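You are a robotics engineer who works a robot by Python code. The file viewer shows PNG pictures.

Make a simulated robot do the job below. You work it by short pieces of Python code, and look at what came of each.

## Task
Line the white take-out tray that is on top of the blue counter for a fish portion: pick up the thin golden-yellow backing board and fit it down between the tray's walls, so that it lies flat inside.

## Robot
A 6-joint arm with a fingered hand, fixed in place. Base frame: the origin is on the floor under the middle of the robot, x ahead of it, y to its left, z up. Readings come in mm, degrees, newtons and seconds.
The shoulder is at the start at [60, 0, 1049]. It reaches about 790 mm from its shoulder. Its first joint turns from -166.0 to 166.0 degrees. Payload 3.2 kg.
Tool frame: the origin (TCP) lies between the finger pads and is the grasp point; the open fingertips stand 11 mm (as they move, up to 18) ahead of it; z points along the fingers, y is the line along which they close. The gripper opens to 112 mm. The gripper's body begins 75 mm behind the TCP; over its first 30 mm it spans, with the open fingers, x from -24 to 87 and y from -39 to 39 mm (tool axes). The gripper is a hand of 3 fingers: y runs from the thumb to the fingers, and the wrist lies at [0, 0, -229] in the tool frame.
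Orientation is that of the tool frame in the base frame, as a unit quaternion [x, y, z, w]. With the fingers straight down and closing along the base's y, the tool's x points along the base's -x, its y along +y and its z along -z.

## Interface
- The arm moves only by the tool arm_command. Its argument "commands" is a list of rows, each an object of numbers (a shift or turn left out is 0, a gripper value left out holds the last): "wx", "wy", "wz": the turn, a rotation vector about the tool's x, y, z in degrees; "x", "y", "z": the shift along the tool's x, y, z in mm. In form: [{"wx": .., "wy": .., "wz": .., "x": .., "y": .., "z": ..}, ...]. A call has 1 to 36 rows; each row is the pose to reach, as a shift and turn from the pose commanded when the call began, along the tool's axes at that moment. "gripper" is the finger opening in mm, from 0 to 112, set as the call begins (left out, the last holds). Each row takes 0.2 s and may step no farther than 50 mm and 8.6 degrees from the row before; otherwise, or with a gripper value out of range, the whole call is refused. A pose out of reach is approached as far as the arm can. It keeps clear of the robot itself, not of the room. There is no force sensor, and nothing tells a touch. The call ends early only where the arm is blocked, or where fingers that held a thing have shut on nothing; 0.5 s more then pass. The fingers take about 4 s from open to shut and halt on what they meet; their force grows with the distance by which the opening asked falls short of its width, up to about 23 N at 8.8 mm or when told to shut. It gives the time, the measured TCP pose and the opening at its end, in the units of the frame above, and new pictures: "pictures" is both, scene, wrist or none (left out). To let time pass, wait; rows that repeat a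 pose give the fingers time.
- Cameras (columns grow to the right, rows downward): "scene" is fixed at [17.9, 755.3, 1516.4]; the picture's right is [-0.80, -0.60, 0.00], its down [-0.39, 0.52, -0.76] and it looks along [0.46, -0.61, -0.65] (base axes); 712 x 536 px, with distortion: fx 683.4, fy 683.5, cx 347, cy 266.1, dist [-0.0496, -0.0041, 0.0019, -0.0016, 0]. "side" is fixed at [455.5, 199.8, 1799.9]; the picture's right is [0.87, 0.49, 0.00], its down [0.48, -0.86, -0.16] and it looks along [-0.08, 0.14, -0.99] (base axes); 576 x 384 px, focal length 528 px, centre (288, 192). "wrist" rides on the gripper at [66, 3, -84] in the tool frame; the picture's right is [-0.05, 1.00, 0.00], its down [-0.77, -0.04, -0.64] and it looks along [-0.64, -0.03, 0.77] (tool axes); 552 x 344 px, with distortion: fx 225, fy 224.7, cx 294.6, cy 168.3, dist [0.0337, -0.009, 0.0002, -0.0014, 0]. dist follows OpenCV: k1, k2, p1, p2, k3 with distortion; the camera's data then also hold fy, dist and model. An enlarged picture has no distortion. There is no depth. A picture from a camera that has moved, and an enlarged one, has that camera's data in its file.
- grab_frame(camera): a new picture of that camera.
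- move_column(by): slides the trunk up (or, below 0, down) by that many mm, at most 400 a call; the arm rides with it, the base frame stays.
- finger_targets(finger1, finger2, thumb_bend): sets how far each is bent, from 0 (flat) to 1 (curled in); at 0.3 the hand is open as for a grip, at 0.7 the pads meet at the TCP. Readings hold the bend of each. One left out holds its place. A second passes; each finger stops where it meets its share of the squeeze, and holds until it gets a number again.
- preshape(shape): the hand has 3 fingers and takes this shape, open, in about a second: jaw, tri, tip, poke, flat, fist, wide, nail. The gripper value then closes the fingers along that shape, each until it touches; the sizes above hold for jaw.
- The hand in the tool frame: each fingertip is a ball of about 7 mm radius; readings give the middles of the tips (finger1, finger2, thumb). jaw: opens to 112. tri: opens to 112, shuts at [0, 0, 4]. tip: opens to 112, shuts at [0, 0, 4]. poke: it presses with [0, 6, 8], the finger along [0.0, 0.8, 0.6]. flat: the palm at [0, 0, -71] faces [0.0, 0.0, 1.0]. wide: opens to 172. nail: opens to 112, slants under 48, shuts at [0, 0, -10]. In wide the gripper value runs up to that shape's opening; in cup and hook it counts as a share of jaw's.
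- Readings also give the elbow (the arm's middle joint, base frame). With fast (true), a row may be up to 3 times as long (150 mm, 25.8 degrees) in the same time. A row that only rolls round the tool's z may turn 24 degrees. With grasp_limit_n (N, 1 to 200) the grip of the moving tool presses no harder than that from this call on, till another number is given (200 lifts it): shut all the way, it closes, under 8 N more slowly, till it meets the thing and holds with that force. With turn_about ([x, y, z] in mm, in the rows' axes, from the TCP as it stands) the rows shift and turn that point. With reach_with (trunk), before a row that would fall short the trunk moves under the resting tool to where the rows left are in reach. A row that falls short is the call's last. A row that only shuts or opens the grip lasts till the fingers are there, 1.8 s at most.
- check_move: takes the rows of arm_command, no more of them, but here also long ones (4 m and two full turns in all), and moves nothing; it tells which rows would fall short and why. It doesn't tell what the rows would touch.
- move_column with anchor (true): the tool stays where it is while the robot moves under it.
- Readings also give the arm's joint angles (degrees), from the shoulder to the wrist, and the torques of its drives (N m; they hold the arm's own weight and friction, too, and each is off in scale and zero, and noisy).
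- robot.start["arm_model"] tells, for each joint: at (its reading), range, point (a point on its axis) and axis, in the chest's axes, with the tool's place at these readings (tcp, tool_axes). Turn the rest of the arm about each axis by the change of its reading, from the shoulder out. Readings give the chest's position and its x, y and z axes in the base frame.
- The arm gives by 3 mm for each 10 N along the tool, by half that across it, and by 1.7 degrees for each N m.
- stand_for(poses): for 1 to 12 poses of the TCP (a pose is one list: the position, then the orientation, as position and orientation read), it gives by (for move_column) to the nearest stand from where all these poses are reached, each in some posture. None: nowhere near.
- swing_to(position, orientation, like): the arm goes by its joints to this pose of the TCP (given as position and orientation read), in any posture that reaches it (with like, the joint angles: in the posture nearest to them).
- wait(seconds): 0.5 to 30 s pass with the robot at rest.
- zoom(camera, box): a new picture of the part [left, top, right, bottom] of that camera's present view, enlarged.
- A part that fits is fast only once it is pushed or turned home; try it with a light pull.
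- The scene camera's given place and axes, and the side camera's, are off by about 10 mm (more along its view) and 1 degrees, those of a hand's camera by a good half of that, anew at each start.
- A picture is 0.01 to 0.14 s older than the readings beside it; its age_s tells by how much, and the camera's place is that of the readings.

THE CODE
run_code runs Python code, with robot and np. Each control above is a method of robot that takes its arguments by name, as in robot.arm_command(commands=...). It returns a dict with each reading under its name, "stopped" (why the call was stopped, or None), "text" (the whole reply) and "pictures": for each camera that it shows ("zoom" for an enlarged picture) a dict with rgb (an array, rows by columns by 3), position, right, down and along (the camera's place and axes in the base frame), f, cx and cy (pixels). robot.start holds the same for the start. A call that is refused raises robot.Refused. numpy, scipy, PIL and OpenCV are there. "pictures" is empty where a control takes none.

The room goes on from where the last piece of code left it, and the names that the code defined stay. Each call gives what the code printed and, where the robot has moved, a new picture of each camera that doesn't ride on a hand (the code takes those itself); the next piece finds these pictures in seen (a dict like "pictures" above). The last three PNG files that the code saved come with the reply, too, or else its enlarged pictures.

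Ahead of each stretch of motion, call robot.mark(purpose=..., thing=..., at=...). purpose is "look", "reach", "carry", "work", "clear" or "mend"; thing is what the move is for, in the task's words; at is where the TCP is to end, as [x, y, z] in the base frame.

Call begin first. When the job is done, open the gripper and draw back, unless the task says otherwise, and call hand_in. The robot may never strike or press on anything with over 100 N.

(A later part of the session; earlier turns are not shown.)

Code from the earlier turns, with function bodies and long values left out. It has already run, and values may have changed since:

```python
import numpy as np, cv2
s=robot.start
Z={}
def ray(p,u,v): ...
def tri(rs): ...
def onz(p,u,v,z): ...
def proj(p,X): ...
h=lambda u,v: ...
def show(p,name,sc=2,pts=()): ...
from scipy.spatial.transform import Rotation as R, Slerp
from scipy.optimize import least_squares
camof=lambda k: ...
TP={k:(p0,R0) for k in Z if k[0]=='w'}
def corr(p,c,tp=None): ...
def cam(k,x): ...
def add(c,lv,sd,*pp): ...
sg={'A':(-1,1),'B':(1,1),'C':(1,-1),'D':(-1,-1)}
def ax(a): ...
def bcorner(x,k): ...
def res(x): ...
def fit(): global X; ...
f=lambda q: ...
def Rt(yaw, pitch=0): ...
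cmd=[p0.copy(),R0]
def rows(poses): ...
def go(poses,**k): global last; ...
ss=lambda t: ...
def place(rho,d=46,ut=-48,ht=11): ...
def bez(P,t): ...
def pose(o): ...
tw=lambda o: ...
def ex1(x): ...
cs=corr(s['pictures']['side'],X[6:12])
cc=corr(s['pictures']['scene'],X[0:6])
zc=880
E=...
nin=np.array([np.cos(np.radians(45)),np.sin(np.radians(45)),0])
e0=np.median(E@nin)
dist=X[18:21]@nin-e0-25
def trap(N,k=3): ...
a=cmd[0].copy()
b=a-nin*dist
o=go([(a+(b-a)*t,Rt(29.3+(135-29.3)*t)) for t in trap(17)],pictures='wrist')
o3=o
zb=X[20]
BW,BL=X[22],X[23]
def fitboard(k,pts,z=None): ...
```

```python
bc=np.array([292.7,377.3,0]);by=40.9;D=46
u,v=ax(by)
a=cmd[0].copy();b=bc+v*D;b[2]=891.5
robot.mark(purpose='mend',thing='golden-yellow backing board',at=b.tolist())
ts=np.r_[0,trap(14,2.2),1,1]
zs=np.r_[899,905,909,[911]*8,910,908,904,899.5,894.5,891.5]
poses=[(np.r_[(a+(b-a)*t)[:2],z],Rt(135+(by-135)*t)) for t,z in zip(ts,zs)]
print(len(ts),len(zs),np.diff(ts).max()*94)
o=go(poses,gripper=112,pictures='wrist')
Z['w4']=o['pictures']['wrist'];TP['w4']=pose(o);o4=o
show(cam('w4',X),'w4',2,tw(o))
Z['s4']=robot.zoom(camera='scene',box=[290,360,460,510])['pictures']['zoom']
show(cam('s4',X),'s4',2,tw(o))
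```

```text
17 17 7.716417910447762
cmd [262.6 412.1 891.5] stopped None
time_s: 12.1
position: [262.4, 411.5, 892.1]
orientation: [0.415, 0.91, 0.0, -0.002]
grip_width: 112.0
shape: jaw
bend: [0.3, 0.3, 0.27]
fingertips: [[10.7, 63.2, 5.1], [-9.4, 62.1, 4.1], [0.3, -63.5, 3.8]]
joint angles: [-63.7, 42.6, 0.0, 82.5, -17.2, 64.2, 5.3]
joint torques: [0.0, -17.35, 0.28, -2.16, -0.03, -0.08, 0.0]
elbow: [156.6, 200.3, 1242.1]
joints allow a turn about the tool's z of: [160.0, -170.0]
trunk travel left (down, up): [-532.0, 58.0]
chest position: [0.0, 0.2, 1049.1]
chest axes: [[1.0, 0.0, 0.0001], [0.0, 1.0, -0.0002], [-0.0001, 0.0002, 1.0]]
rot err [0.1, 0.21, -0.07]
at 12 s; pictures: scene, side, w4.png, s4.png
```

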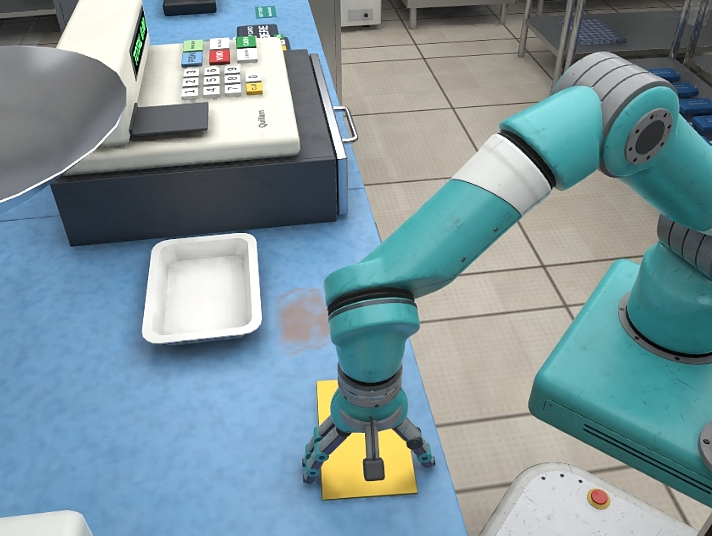

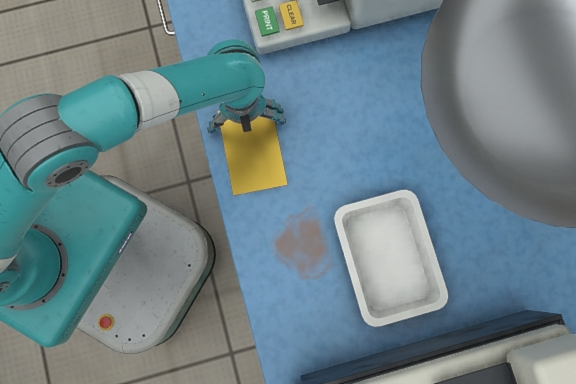

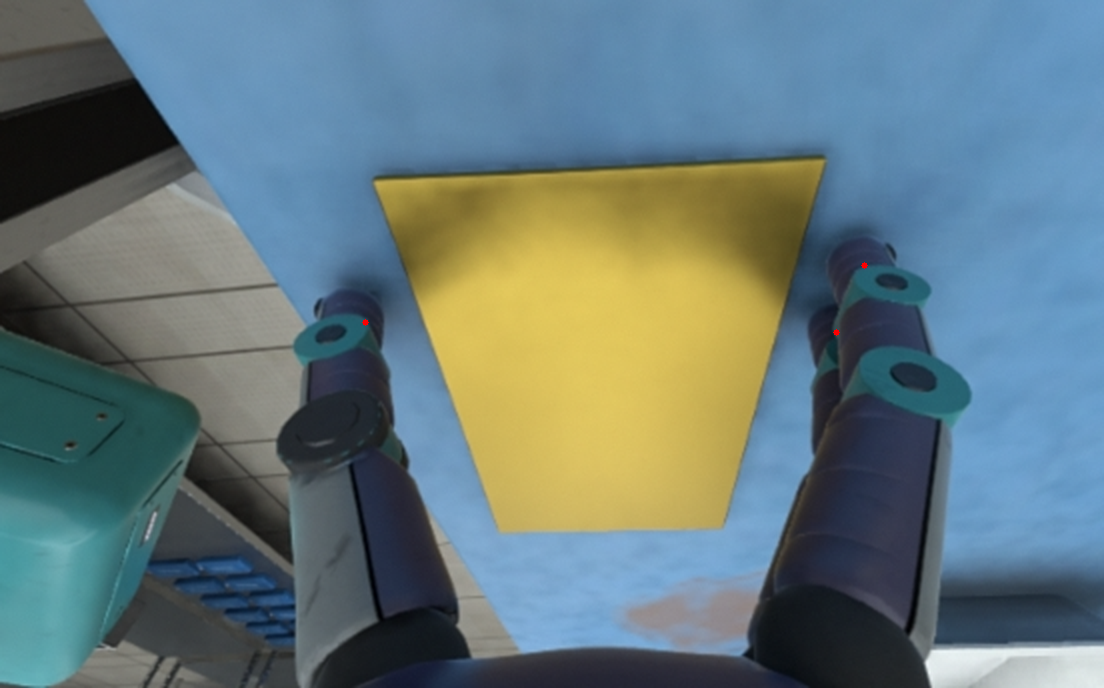

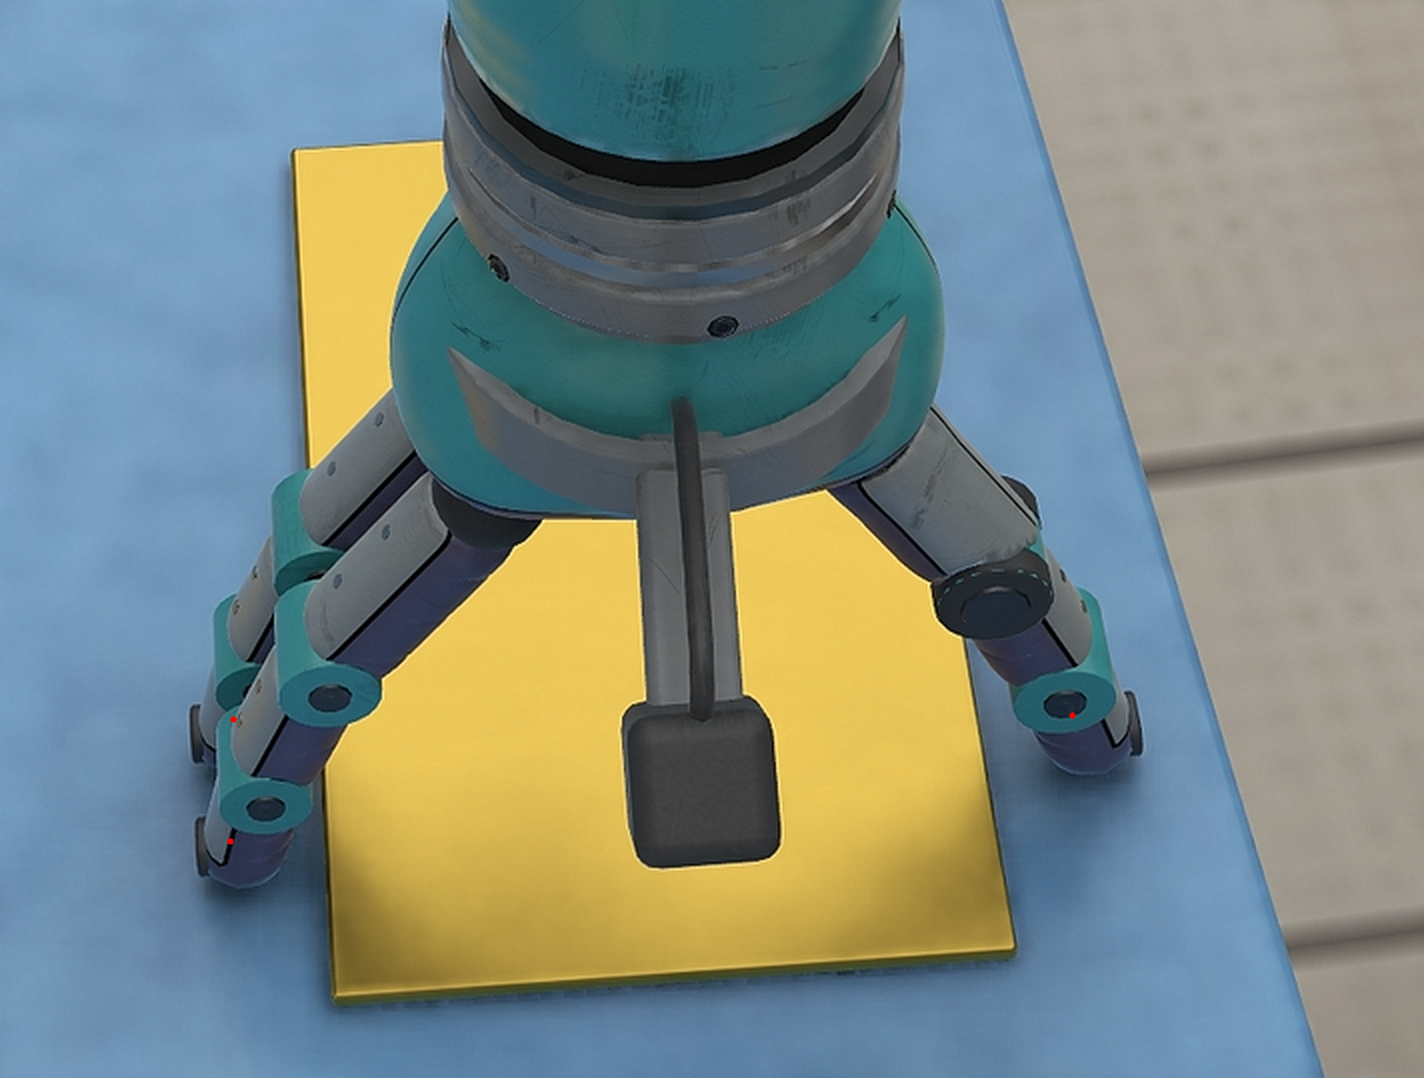

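```python
b=cmd[0].copy();b[2]=890.8
robot.mark(purpose='reach',thing='golden-yellow backing board',at=b.tolist())
o=go([(b,Rt(by))]*3,gripper=93,grasp_limit_n=3,pictures='wrist')
Z['w5']=robot.zoom(camera='wrist',box=[140,60,480,280])['pictures']['zoom'];TP['w5']=pose(o);o5=o
show(cam('w5',X),'w5',2,tw(o))
Z['s5']=robot.zoom(camera='scene',box=[295,410,445,510])['pictures']['zoom']
show(cam('s5',X),'s5',2,tw(o))
```

```text
cmd [262.6 412.1 890.8] stopped None
time_s: 14.0
position: [263.7, 411.3, 892.5]
orientation: [0.415, 0.91, 0.0, -0.002]
grip_width: 91.2
shape: jaw
bend: [0.38, 0.38, 0.37]
fingertips: [[10.5, 51.5, 4.5], [-9.8, 50.9, 4.5], [-0.1, -53.6, 3.6]]
joint angles: [-63.6, 42.5, 0.0, 82.6, -17.2, 64.2, 5.2]
joint torques: [-0.55, -16.8, -0.01, -2.02, -0.06, 0.01, 0.0]
elbow: [156.6, 200.3, 1242.1]
joints allow a turn about the tool's z of: [160.0, -170.0]
trunk travel left (down, up): [-532.0, 58.0]
chest position: [0.0, 0.0, 1049.1]
chest axes: [[1.0, 0.0, 0.0001], [0.0, 1.0, -0.0001], [-0.0001, 0.0001, 1.0]]
rot err [0.1, 0.21, -0.07]
at 14 s; pictures: scene, side, w5.png, s5.png
```

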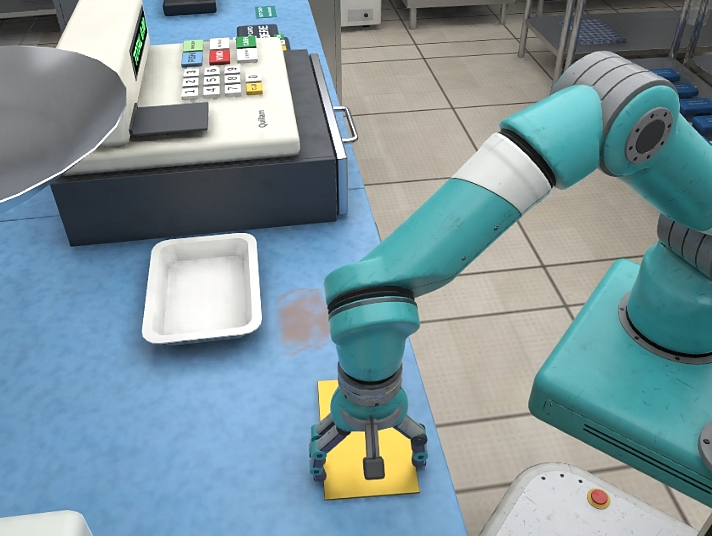

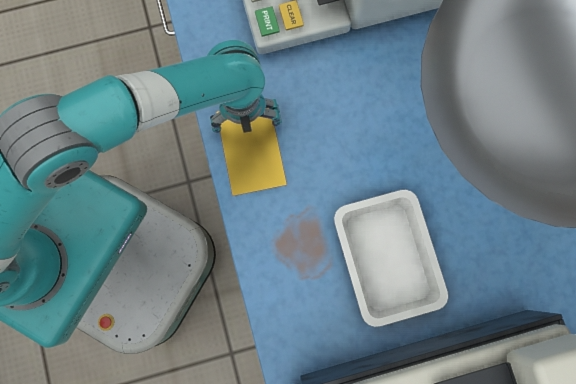

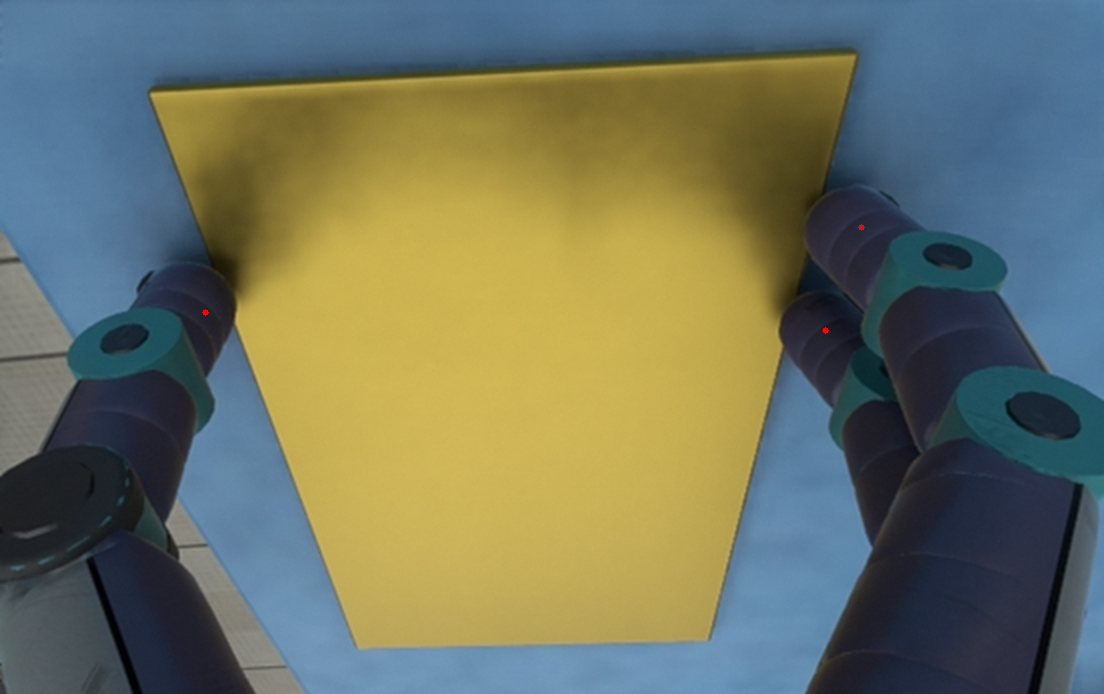

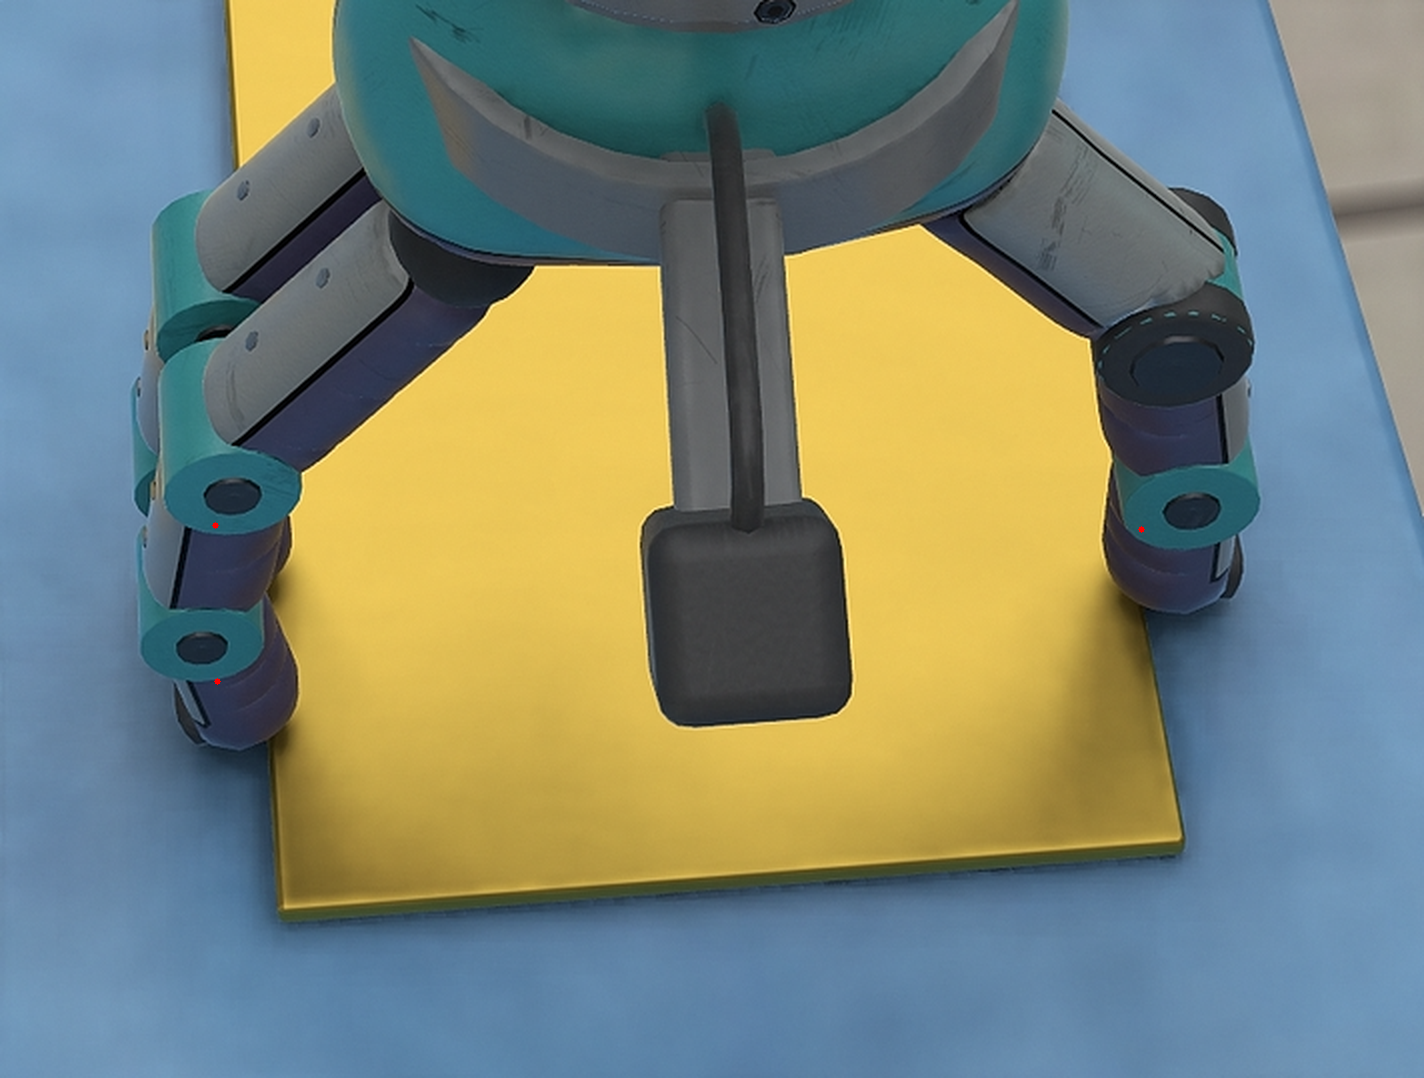

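```python
c0=np.array([292.7,377.3,890.8]);c1=c0-nin*(c0@nin-389.8-25)
def arc(t):
    y=by+(135-by)*t;return (c0+(c1-c0)*t+ax(y)[1]*D,Rt(y))
robot.mark(purpose='work',thing='golden-yellow backing board',at=arc(1)[0].tolist())
o=go([arc(t) for t in .5*trap(9,2)],pictures='wrist')
Z['w6']=robot.zoom(camera='wrist',box=[140,60,480,280])['pictures']['zoom'];TP['w6']=pose(o);o6=o
show(cam('w6',X),'w6',2,tw(o))
```

```text
cmd [225.9 358.1 890.8] stopped None
time_s: 16.5
position: [226.5, 357.1, 892.3]
orientation: [0.018, 1.0, 0.002, 0.0]
grip_width: 90.8
shape: jaw
bend: [0.37, 0.38, 0.37]
fingertips: [[9.8, 53.4, 3.6], [-10.0, 51.9, 3.1], [0.1, -53.6, 2.2]]
joint angles: [-65.0, 32.1, 0.0, 103.1, -13.6, 52.1, -36.8]
joint torques: [-0.17, -12.2, -0.09, -1.58, -0.12, 0.05, 0.02]
elbow: [137.8, 167.0, 1281.0]
joints allow a turn about the tool's z of: [210.0, -130.0]
trunk travel left (down, up): [-532.0, 58.0]
chest position: [-0.1, -0.1, 1049.1]
chest axes: [[1.0, 0.0, 0.0002], [0.0, 1.0, 0.0], [-0.0002, 0.0, 1.0]]
rot err [-0.23, 0.0, 0.01]
at 17 s; pictures: scene, side, w6.png
```

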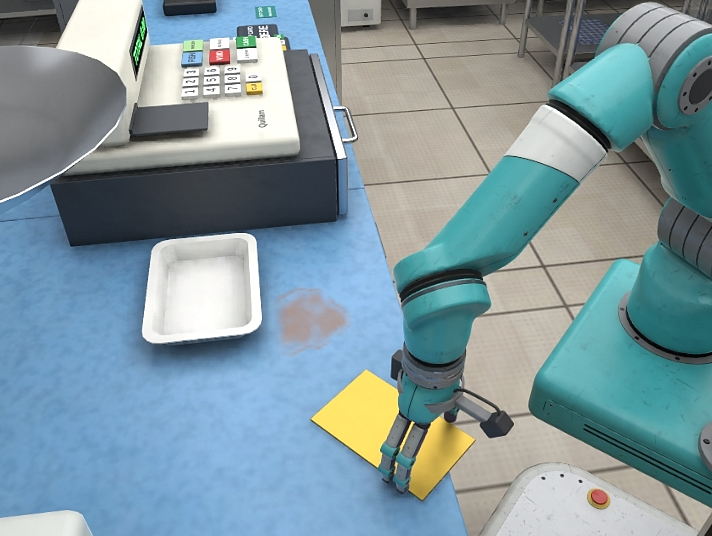

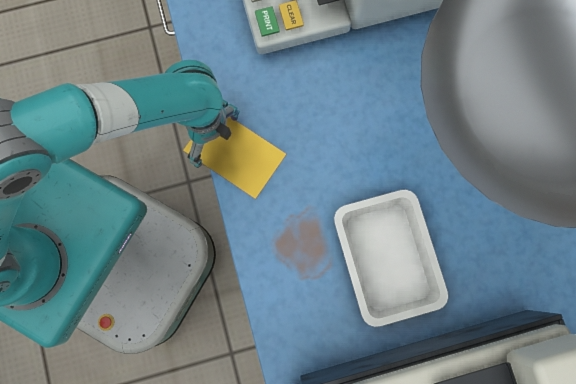

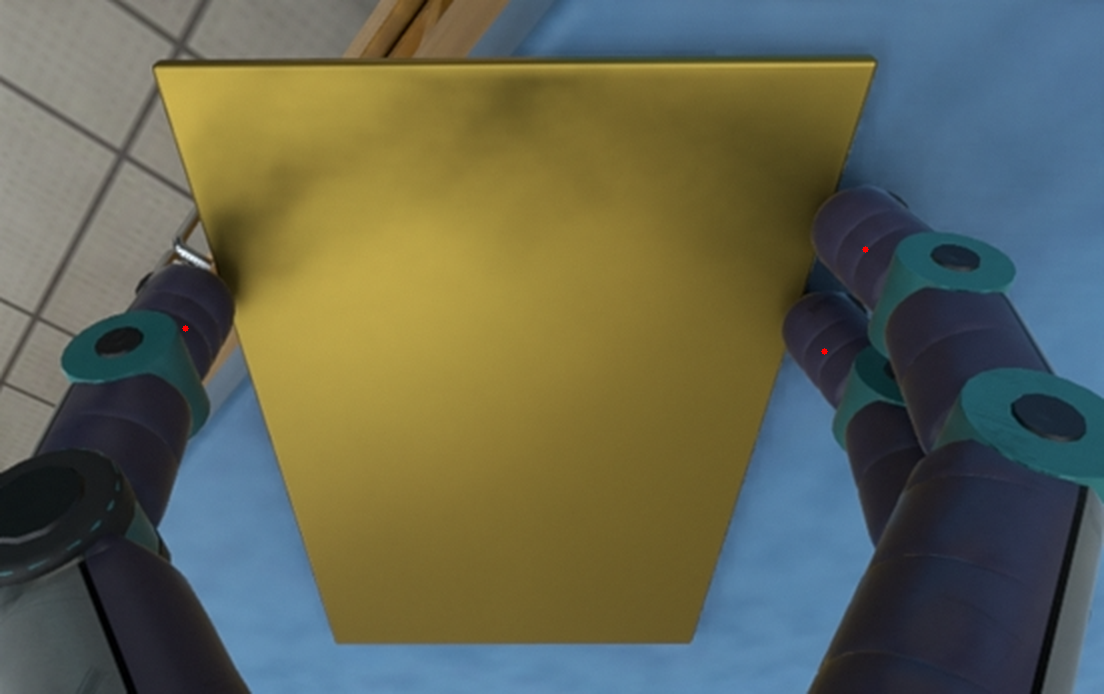

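```python
o=go([arc(t) for t in .5+.5*trap(9,2)],pictures='wrist')
Z['w7']=robot.zoom(camera='wrist',box=[140,60,480,280])['pictures']['zoom'];TP['w7']=pose(o);o7=o
show(cam('w7',X),'w7',2,tw(o))
Z['s7']=robot.zoom(camera='scene',box=[325,365,515,495])['pictures']['zoom']
show(cam('s7',X),'s7',2,tw(o))
```

```text
cmd [218.5 303.1 890.8] stopped None
time_s: 18.8
position: [219.1, 305.0, 890.9]
orientation: [-0.381, 0.925, 0.002, 0.001]
grip_width: 90.0
shape: jaw
bend: [0.38, 0.38, 0.38]
fingertips: [[10.0, 52.4, 5.3], [-10.0, 51.9, 3.1], [-0.3, -52.9, 4.1]]
joint angles: [-62.2, 24.6, 0.0, 117.2, -11.4, 44.2, -84.2]
joint torques: [-0.47, -11.79, 0.19, -2.08, -0.14, 0.04, 0.0]
elbow: [131.2, 137.8, 1303.4]
joints allow a turn about the tool's z of: [250.0, -80.0]
trunk travel left (down, up): [-532.0, 58.0]
chest position: [0.0, 0.1, 1049.1]
chest axes: [[1.0, 0.0, 0.0001], [0.0, 1.0, -0.0002], [-0.0001, 0.0002, 1.0]]
rot err [-0.17, -0.19, 0.23]
at 19 s; pictures: scene, side, w7.png, s7.png
```

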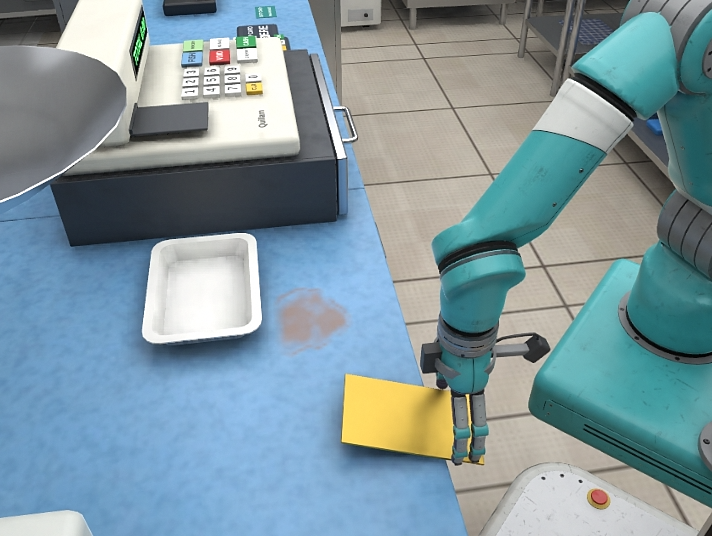

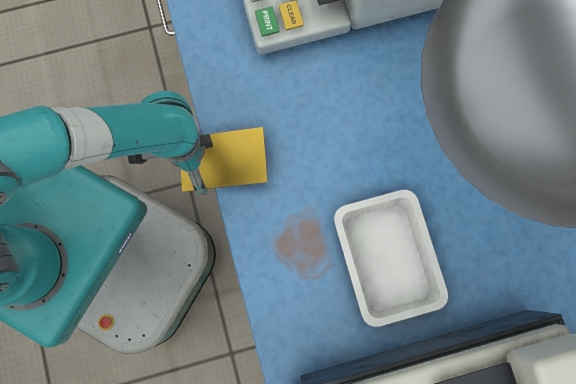

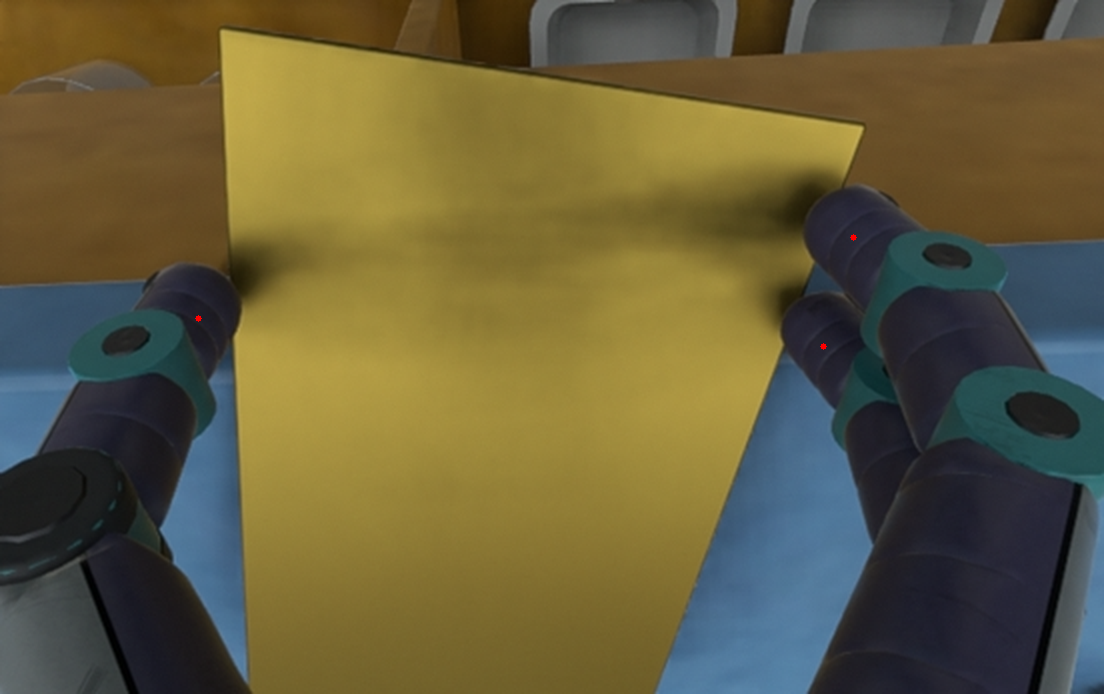

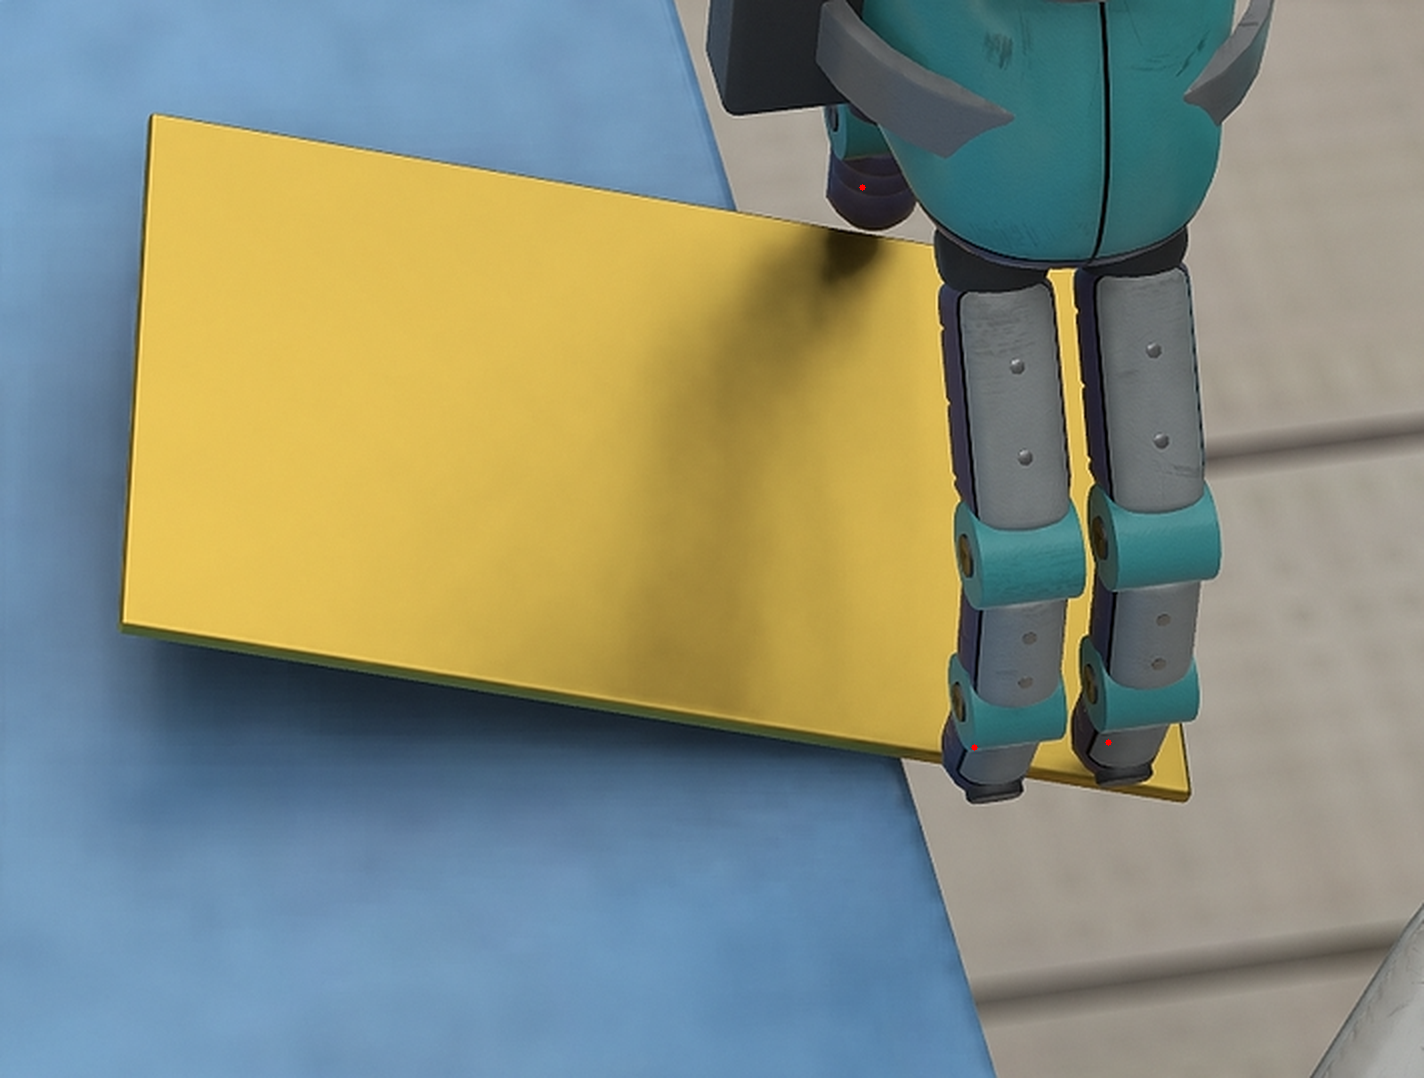

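```python
Z['d7']=robot.zoom(camera='side',box=[165,115,280,205])['pictures']['zoom']
show(cam('d7',X),'d7',2)
def fit6(pts,q0,lines=()):
    def P(q,n): return q[:3]+R.from_euler('ZXY',q[3:6],degrees=True).apply([sg[n][0]*BW/2,sg[n][1]*BL/2,0])
    def f(q):
        r=[]
        for k,n,uv in pts:
            c=cam(k,X);p=P(q,n);r+=list((proj(c,p)-h(*uv))/c['f']*((p-c['position'])@c['along']))
        for k,n,uv in lines:
            c=cam(k,X);a,b=P(q,n[0]),P(q,n[1]);oo,d=ray(c,*h(*uv));m=np.cross(b-a,d);r.append((a-oo)@m/np.linalg.norm(m))
        return r
    o=least_squares(f,q0);print(o.x,o.fun);return o.x
q=fit6([('s7','D',(150,114)),('s7','C',(121,624)),('s7','B',(1191,792)),('w7','A',(220,29)),('w7','B',(866,125))],[251,335,885,124,-8,0])
print('middle inside edge',q[:3]@nin-389.8)
```

```text
[256.4 331.  888.3 124.  -11.6  -2.3] [ 0.7  0.3  0.5  0.  -0.4  0.  -0.2  0.4 -0.1  0.4]
middle inside edge 25.532532541759792
at 19 s; pictures: d7.png
```

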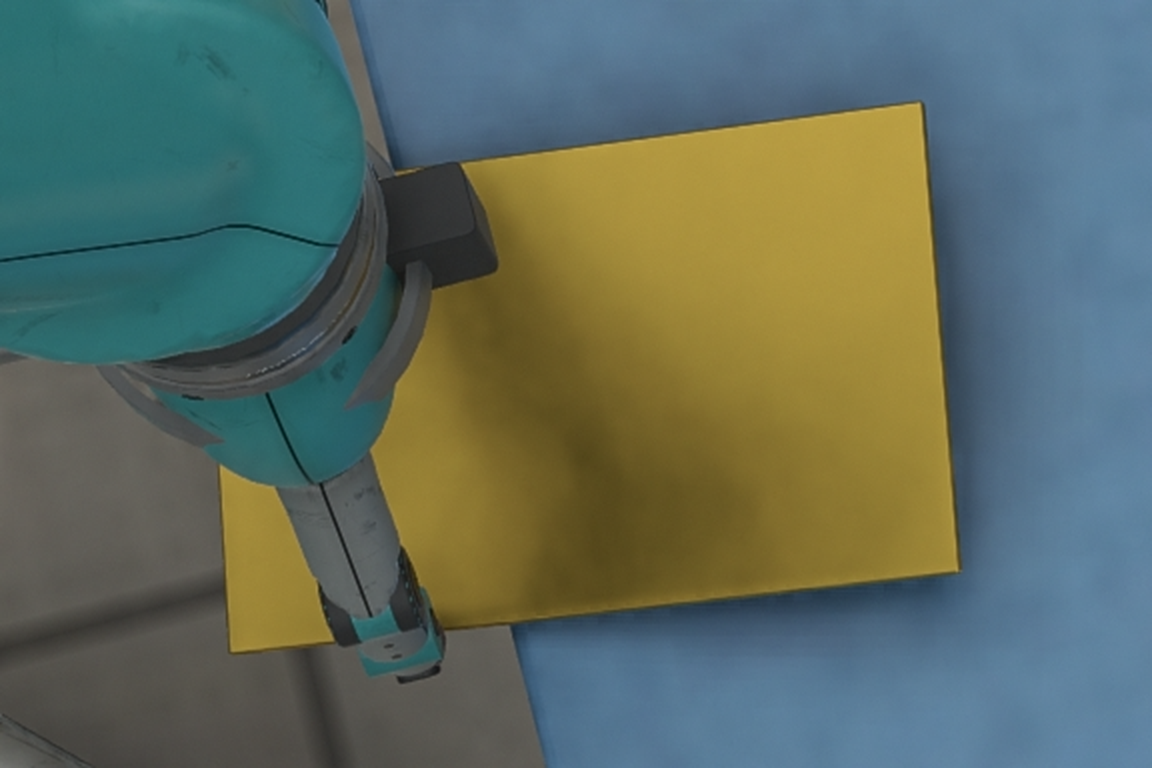

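```python
a=cmd[0].copy()
robot.mark(purpose='clear',thing='golden-yellow backing board',at=(a+[0,0,6]).tolist())
o=go([(a+[0,0,z],cmd[1]) for z in (1.5,3.5,6)])
Z['w8']=robot.zoom(camera='wrist',box=[130,45,490,295])['pictures']['zoom'];TP['w8']=pose(o);o8=o
show(cam('w8',X),'w8',2,tw(o))
Z['s8']=robot.zoom(camera='scene',box=[325,365,515,495])['pictures']['zoom']
show(cam('s8',X),'s8',2,tw(o))
```

```text
cmd [218.5 303.1 896.8] stopped None
time_s: 19.7
position: [218.9, 302.2, 896.7]
orientation: [-0.38, 0.925, 0.001, 0.0]
grip_width: 92.9
shape: jaw
bend: [0.37, 0.37, 0.37]
fingertips: [[10.3, 52.5, 4.6], [-10.0, 52.4, 4.4], [0.0, -54.2, 3.8]]
joint angles: [-62.3, 23.7, 0.0, 116.9, -11.8, 45.6, -84.4]
joint torques: [-0.25, -12.26, -0.03, -2.22, -0.05, 0.05, -0.05]
elbow: [131.9, 135.9, 1304.9]
joints allow a turn about the tool's z of: [250.0, -80.0]
trunk travel left (down, up): [-532.0, 58.0]
chest position: [0.1, 0.1, 1049.1]
chest axes: [[1.0, 0.0, 0.0], [0.0, 1.0, -0.0001], [0.0, 0.0001, 1.0]]
rot err [-0.11, -0.04, 0.33]
at 20 s; pictures: scene, side, w8.png, s8.png
```

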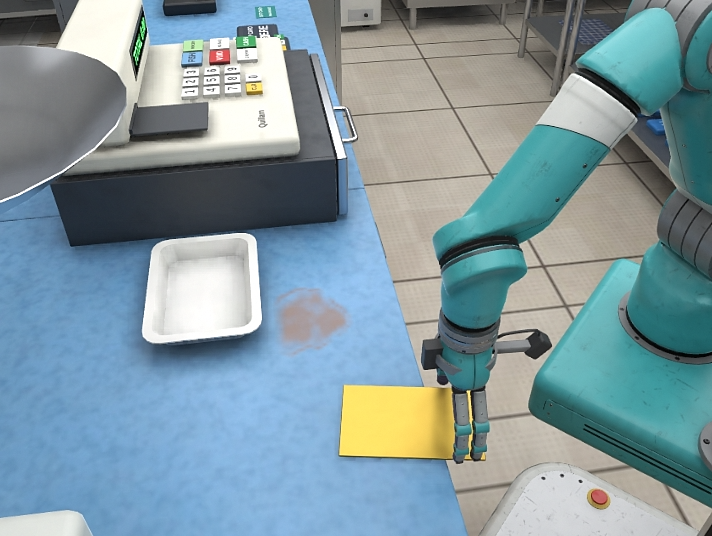

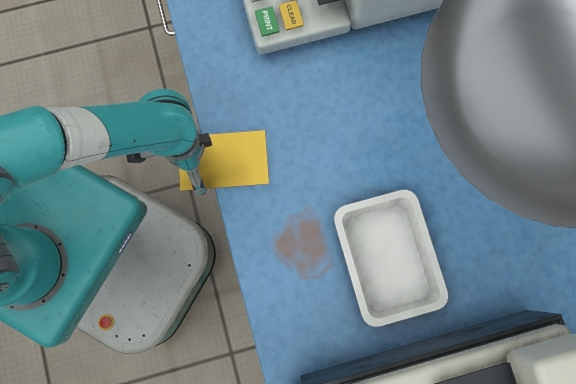

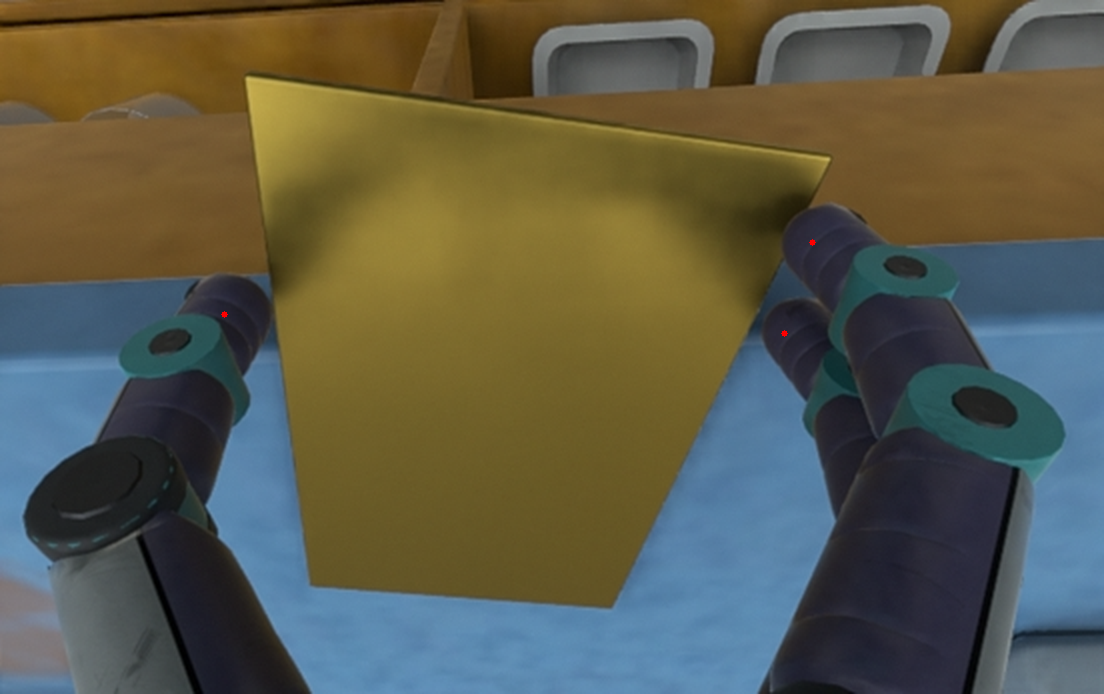

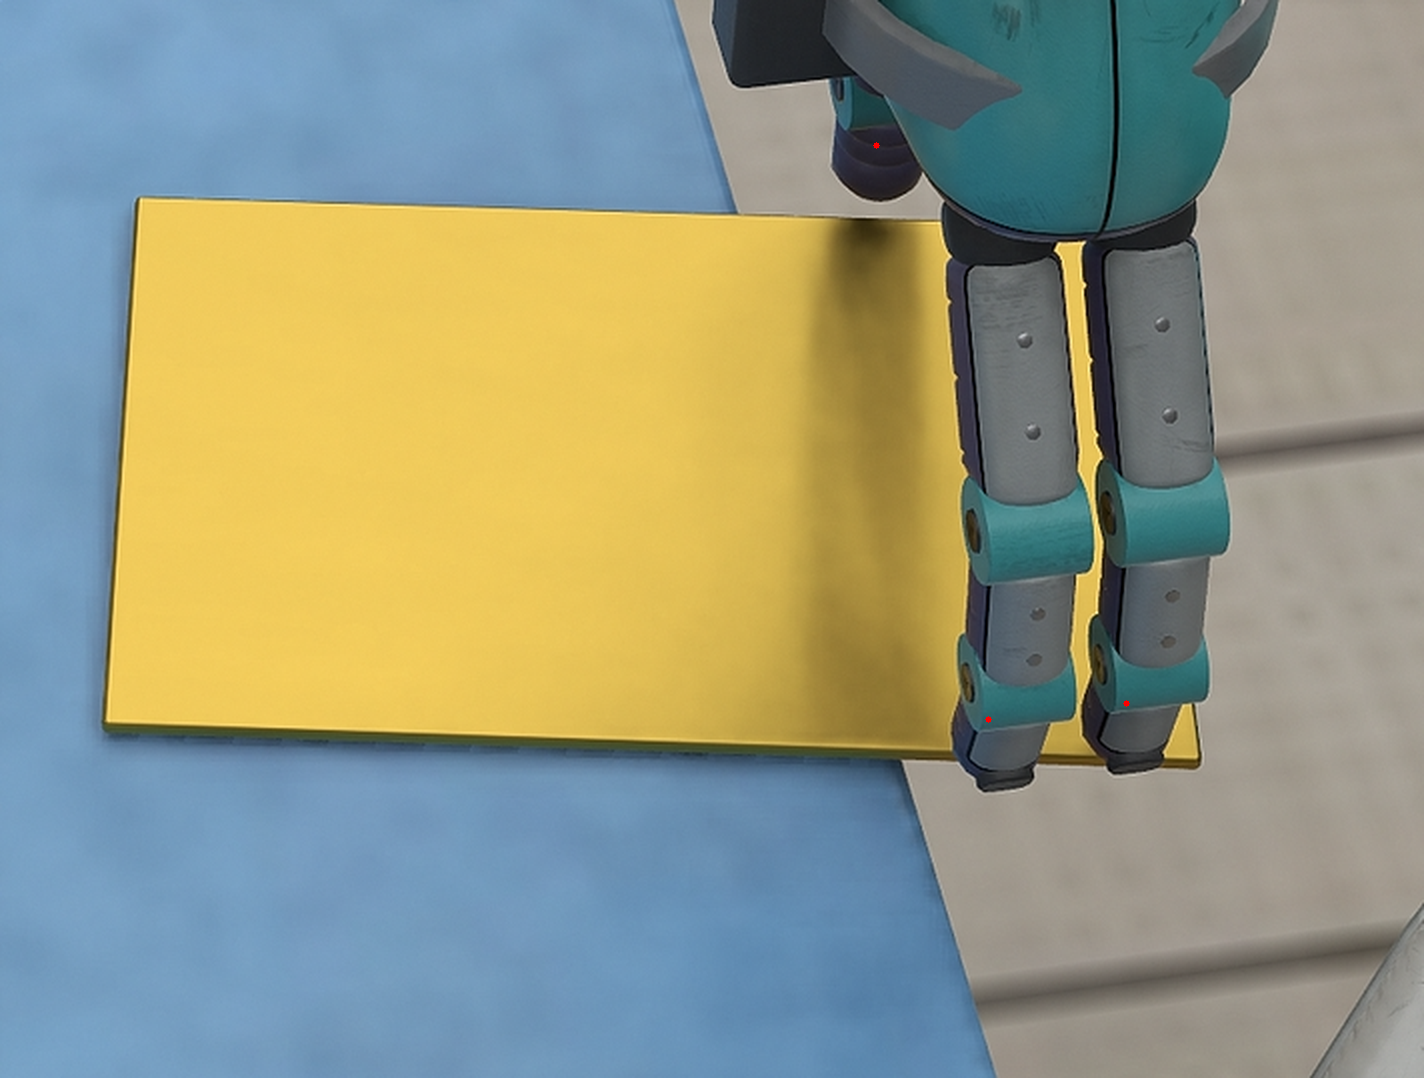

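```python
b1=fitboard('s8',{'D':(136,197),'C':(103,723),'B':(1201,759)})
b2=fitboard('w8',{'A':(245,75),'B':(831,157),'C':(613,608),'D':(311,585)})
print([onz(cam('w8',X),*h(*uv),880)@nin for uv in[(5,368),(1100,320)]])
for d in (56,58,60):
    u,v=ax(b1[2]);p=np.r_[b1[:2],0]+v*d
    print(d,p,[round(389.8-(p-10*v+y*u)@nin,1) for y in(55,60,63)])
```

```text
s8 [257.5 331.6 124.3] [-0.4  0.  -0.3 -0.3  0.7  0.3]
w8 [257.7 331.2 124.1] [ 0.4  0.7  0.4  0.2 -0.5 -1.  -0.3  0.1]
[np.float64(390.35110351424316), np.float64(388.943205216607)]
56 [211.3 300.1   0. ] [np.float64(8.2), np.float64(7.2), np.float64(6.7)]
58 [209.6 299.    0. ] [np.float64(10.1), np.float64(9.2), np.float64(8.6)]
60 [208.  297.8   0. ] [np.float64(12.1), np.float64(11.2), np.float64(10.6)]
at 20 s; pictures: none, as the robot has not moved
```

```python
by=124.2;u,v=ax(by);D=59
a=cmd[0].copy();b=np.array([257.6,331.4,0])+v*D+u*0.7;b[2]=883.8
robot.mark(purpose='reach',thing='golden-yellow backing board',at=b.tolist())
ts=[.25,.6,.9,1,1,1,1];zs=[896.8,896.8,896,893,889,885.5,883.8]
o=go([(np.r_[(a+(b-a)*t)[:2],z],Rt(135+(by-135)*t)) for t,z in zip(ts,zs)],gripper=109)
Z['w9a']=robot.zoom(camera='wrist',box=[130,45,490,295])['pictures']['zoom'];TP['w9a']=pose(o)
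show(cam('w9a',X),'w9a',2,tw(o))
assert o['stopped'] is None and abs(o['position'][2]-883.8)<2.5
o=go([(b,Rt(by))],gripper=86,grasp_limit_n=14)
Z['w9']=robot.zoom(camera='wrist',box=[130,45,490,295])['pictures']['zoom'];TP['w9']=pose(o);o9=o
show(cam('w9',X),'w9',2,tw(o))
Z['s9']=robot.zoom(camera='scene',box=[325,365,515,495])['pictures']['zoom']
show(cam('s9',X),'s9',2,tw(o))
```

```text
cmd [208.4 298.8 883.8] stopped None
time_s: 21.4
position: [209.1, 300.0, 885.0]
orientation: [-0.292, 0.956, -0.001, -0.001]
grip_width: 108.9
shape: jaw
bend: [0.31, 0.31, 0.31]
fingertips: [[10.3, 61.3, 5.2], [-9.4, 60.8, 4.3], [-0.5, -63.0, 2.2]]
joint angles: [-63.4, 24.4, 0.0, 119.4, -10.8, 42.2, -71.6]
joint torques: [-0.25, -12.27, -0.04, -1.69, -0.03, -0.09, 0.01]
elbow: [128.7, 137.9, 1304.7]
joints allow a turn about the tool's z of: [240.0, -100.0]
trunk travel left (down, up): [-532.0, 58.0]
chest position: [0.1, 0.1, 1049.1]
chest axes: [[1.0, 0.0, 0.0], [0.0, 1.0, -0.0001], [0.0, 0.0001, 1.0]]
rot err [0.08, 0.14, 0.23]
cmd [208.4 298.8 883.8] stopped None
time_s: 22.5
position: [209.1, 300.0, 885.1]
orientation: [-0.293, 0.956, 0.0, 0.0]
grip_width: 99.0
shape: jaw
bend: [0.36, 0.36, 0.35]
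fingertips: [[9.8, 54.5, 6.0], [-10.1, 54.5, 5.8], [-0.3, -55.3, 5.4]]
joint angles: [-63.4, 24.4, 0.0, 119.4, -10.8, 42.2, -71.6]
joint torques: [-0.11, -12.21, -0.13, -2.04, -0.06, 0.0, -0.02]
elbow: [128.7, 137.9, 1304.7]
joints allow a turn about the tool's z of: [240.0, -100.0]
trunk travel left (down, up): [-532.0, 58.0]
chest position: [0.0, 0.1, 1049.1]
chest axes: [[1.0, 0.0, 0.0], [0.0, 1.0, -0.0001], [0.0, 0.0001, 1.0]]
rot err [0.0, 0.0, 0.12]
at 23 s; pictures: scene, side, w9a.png, w9.png, s9.png
```

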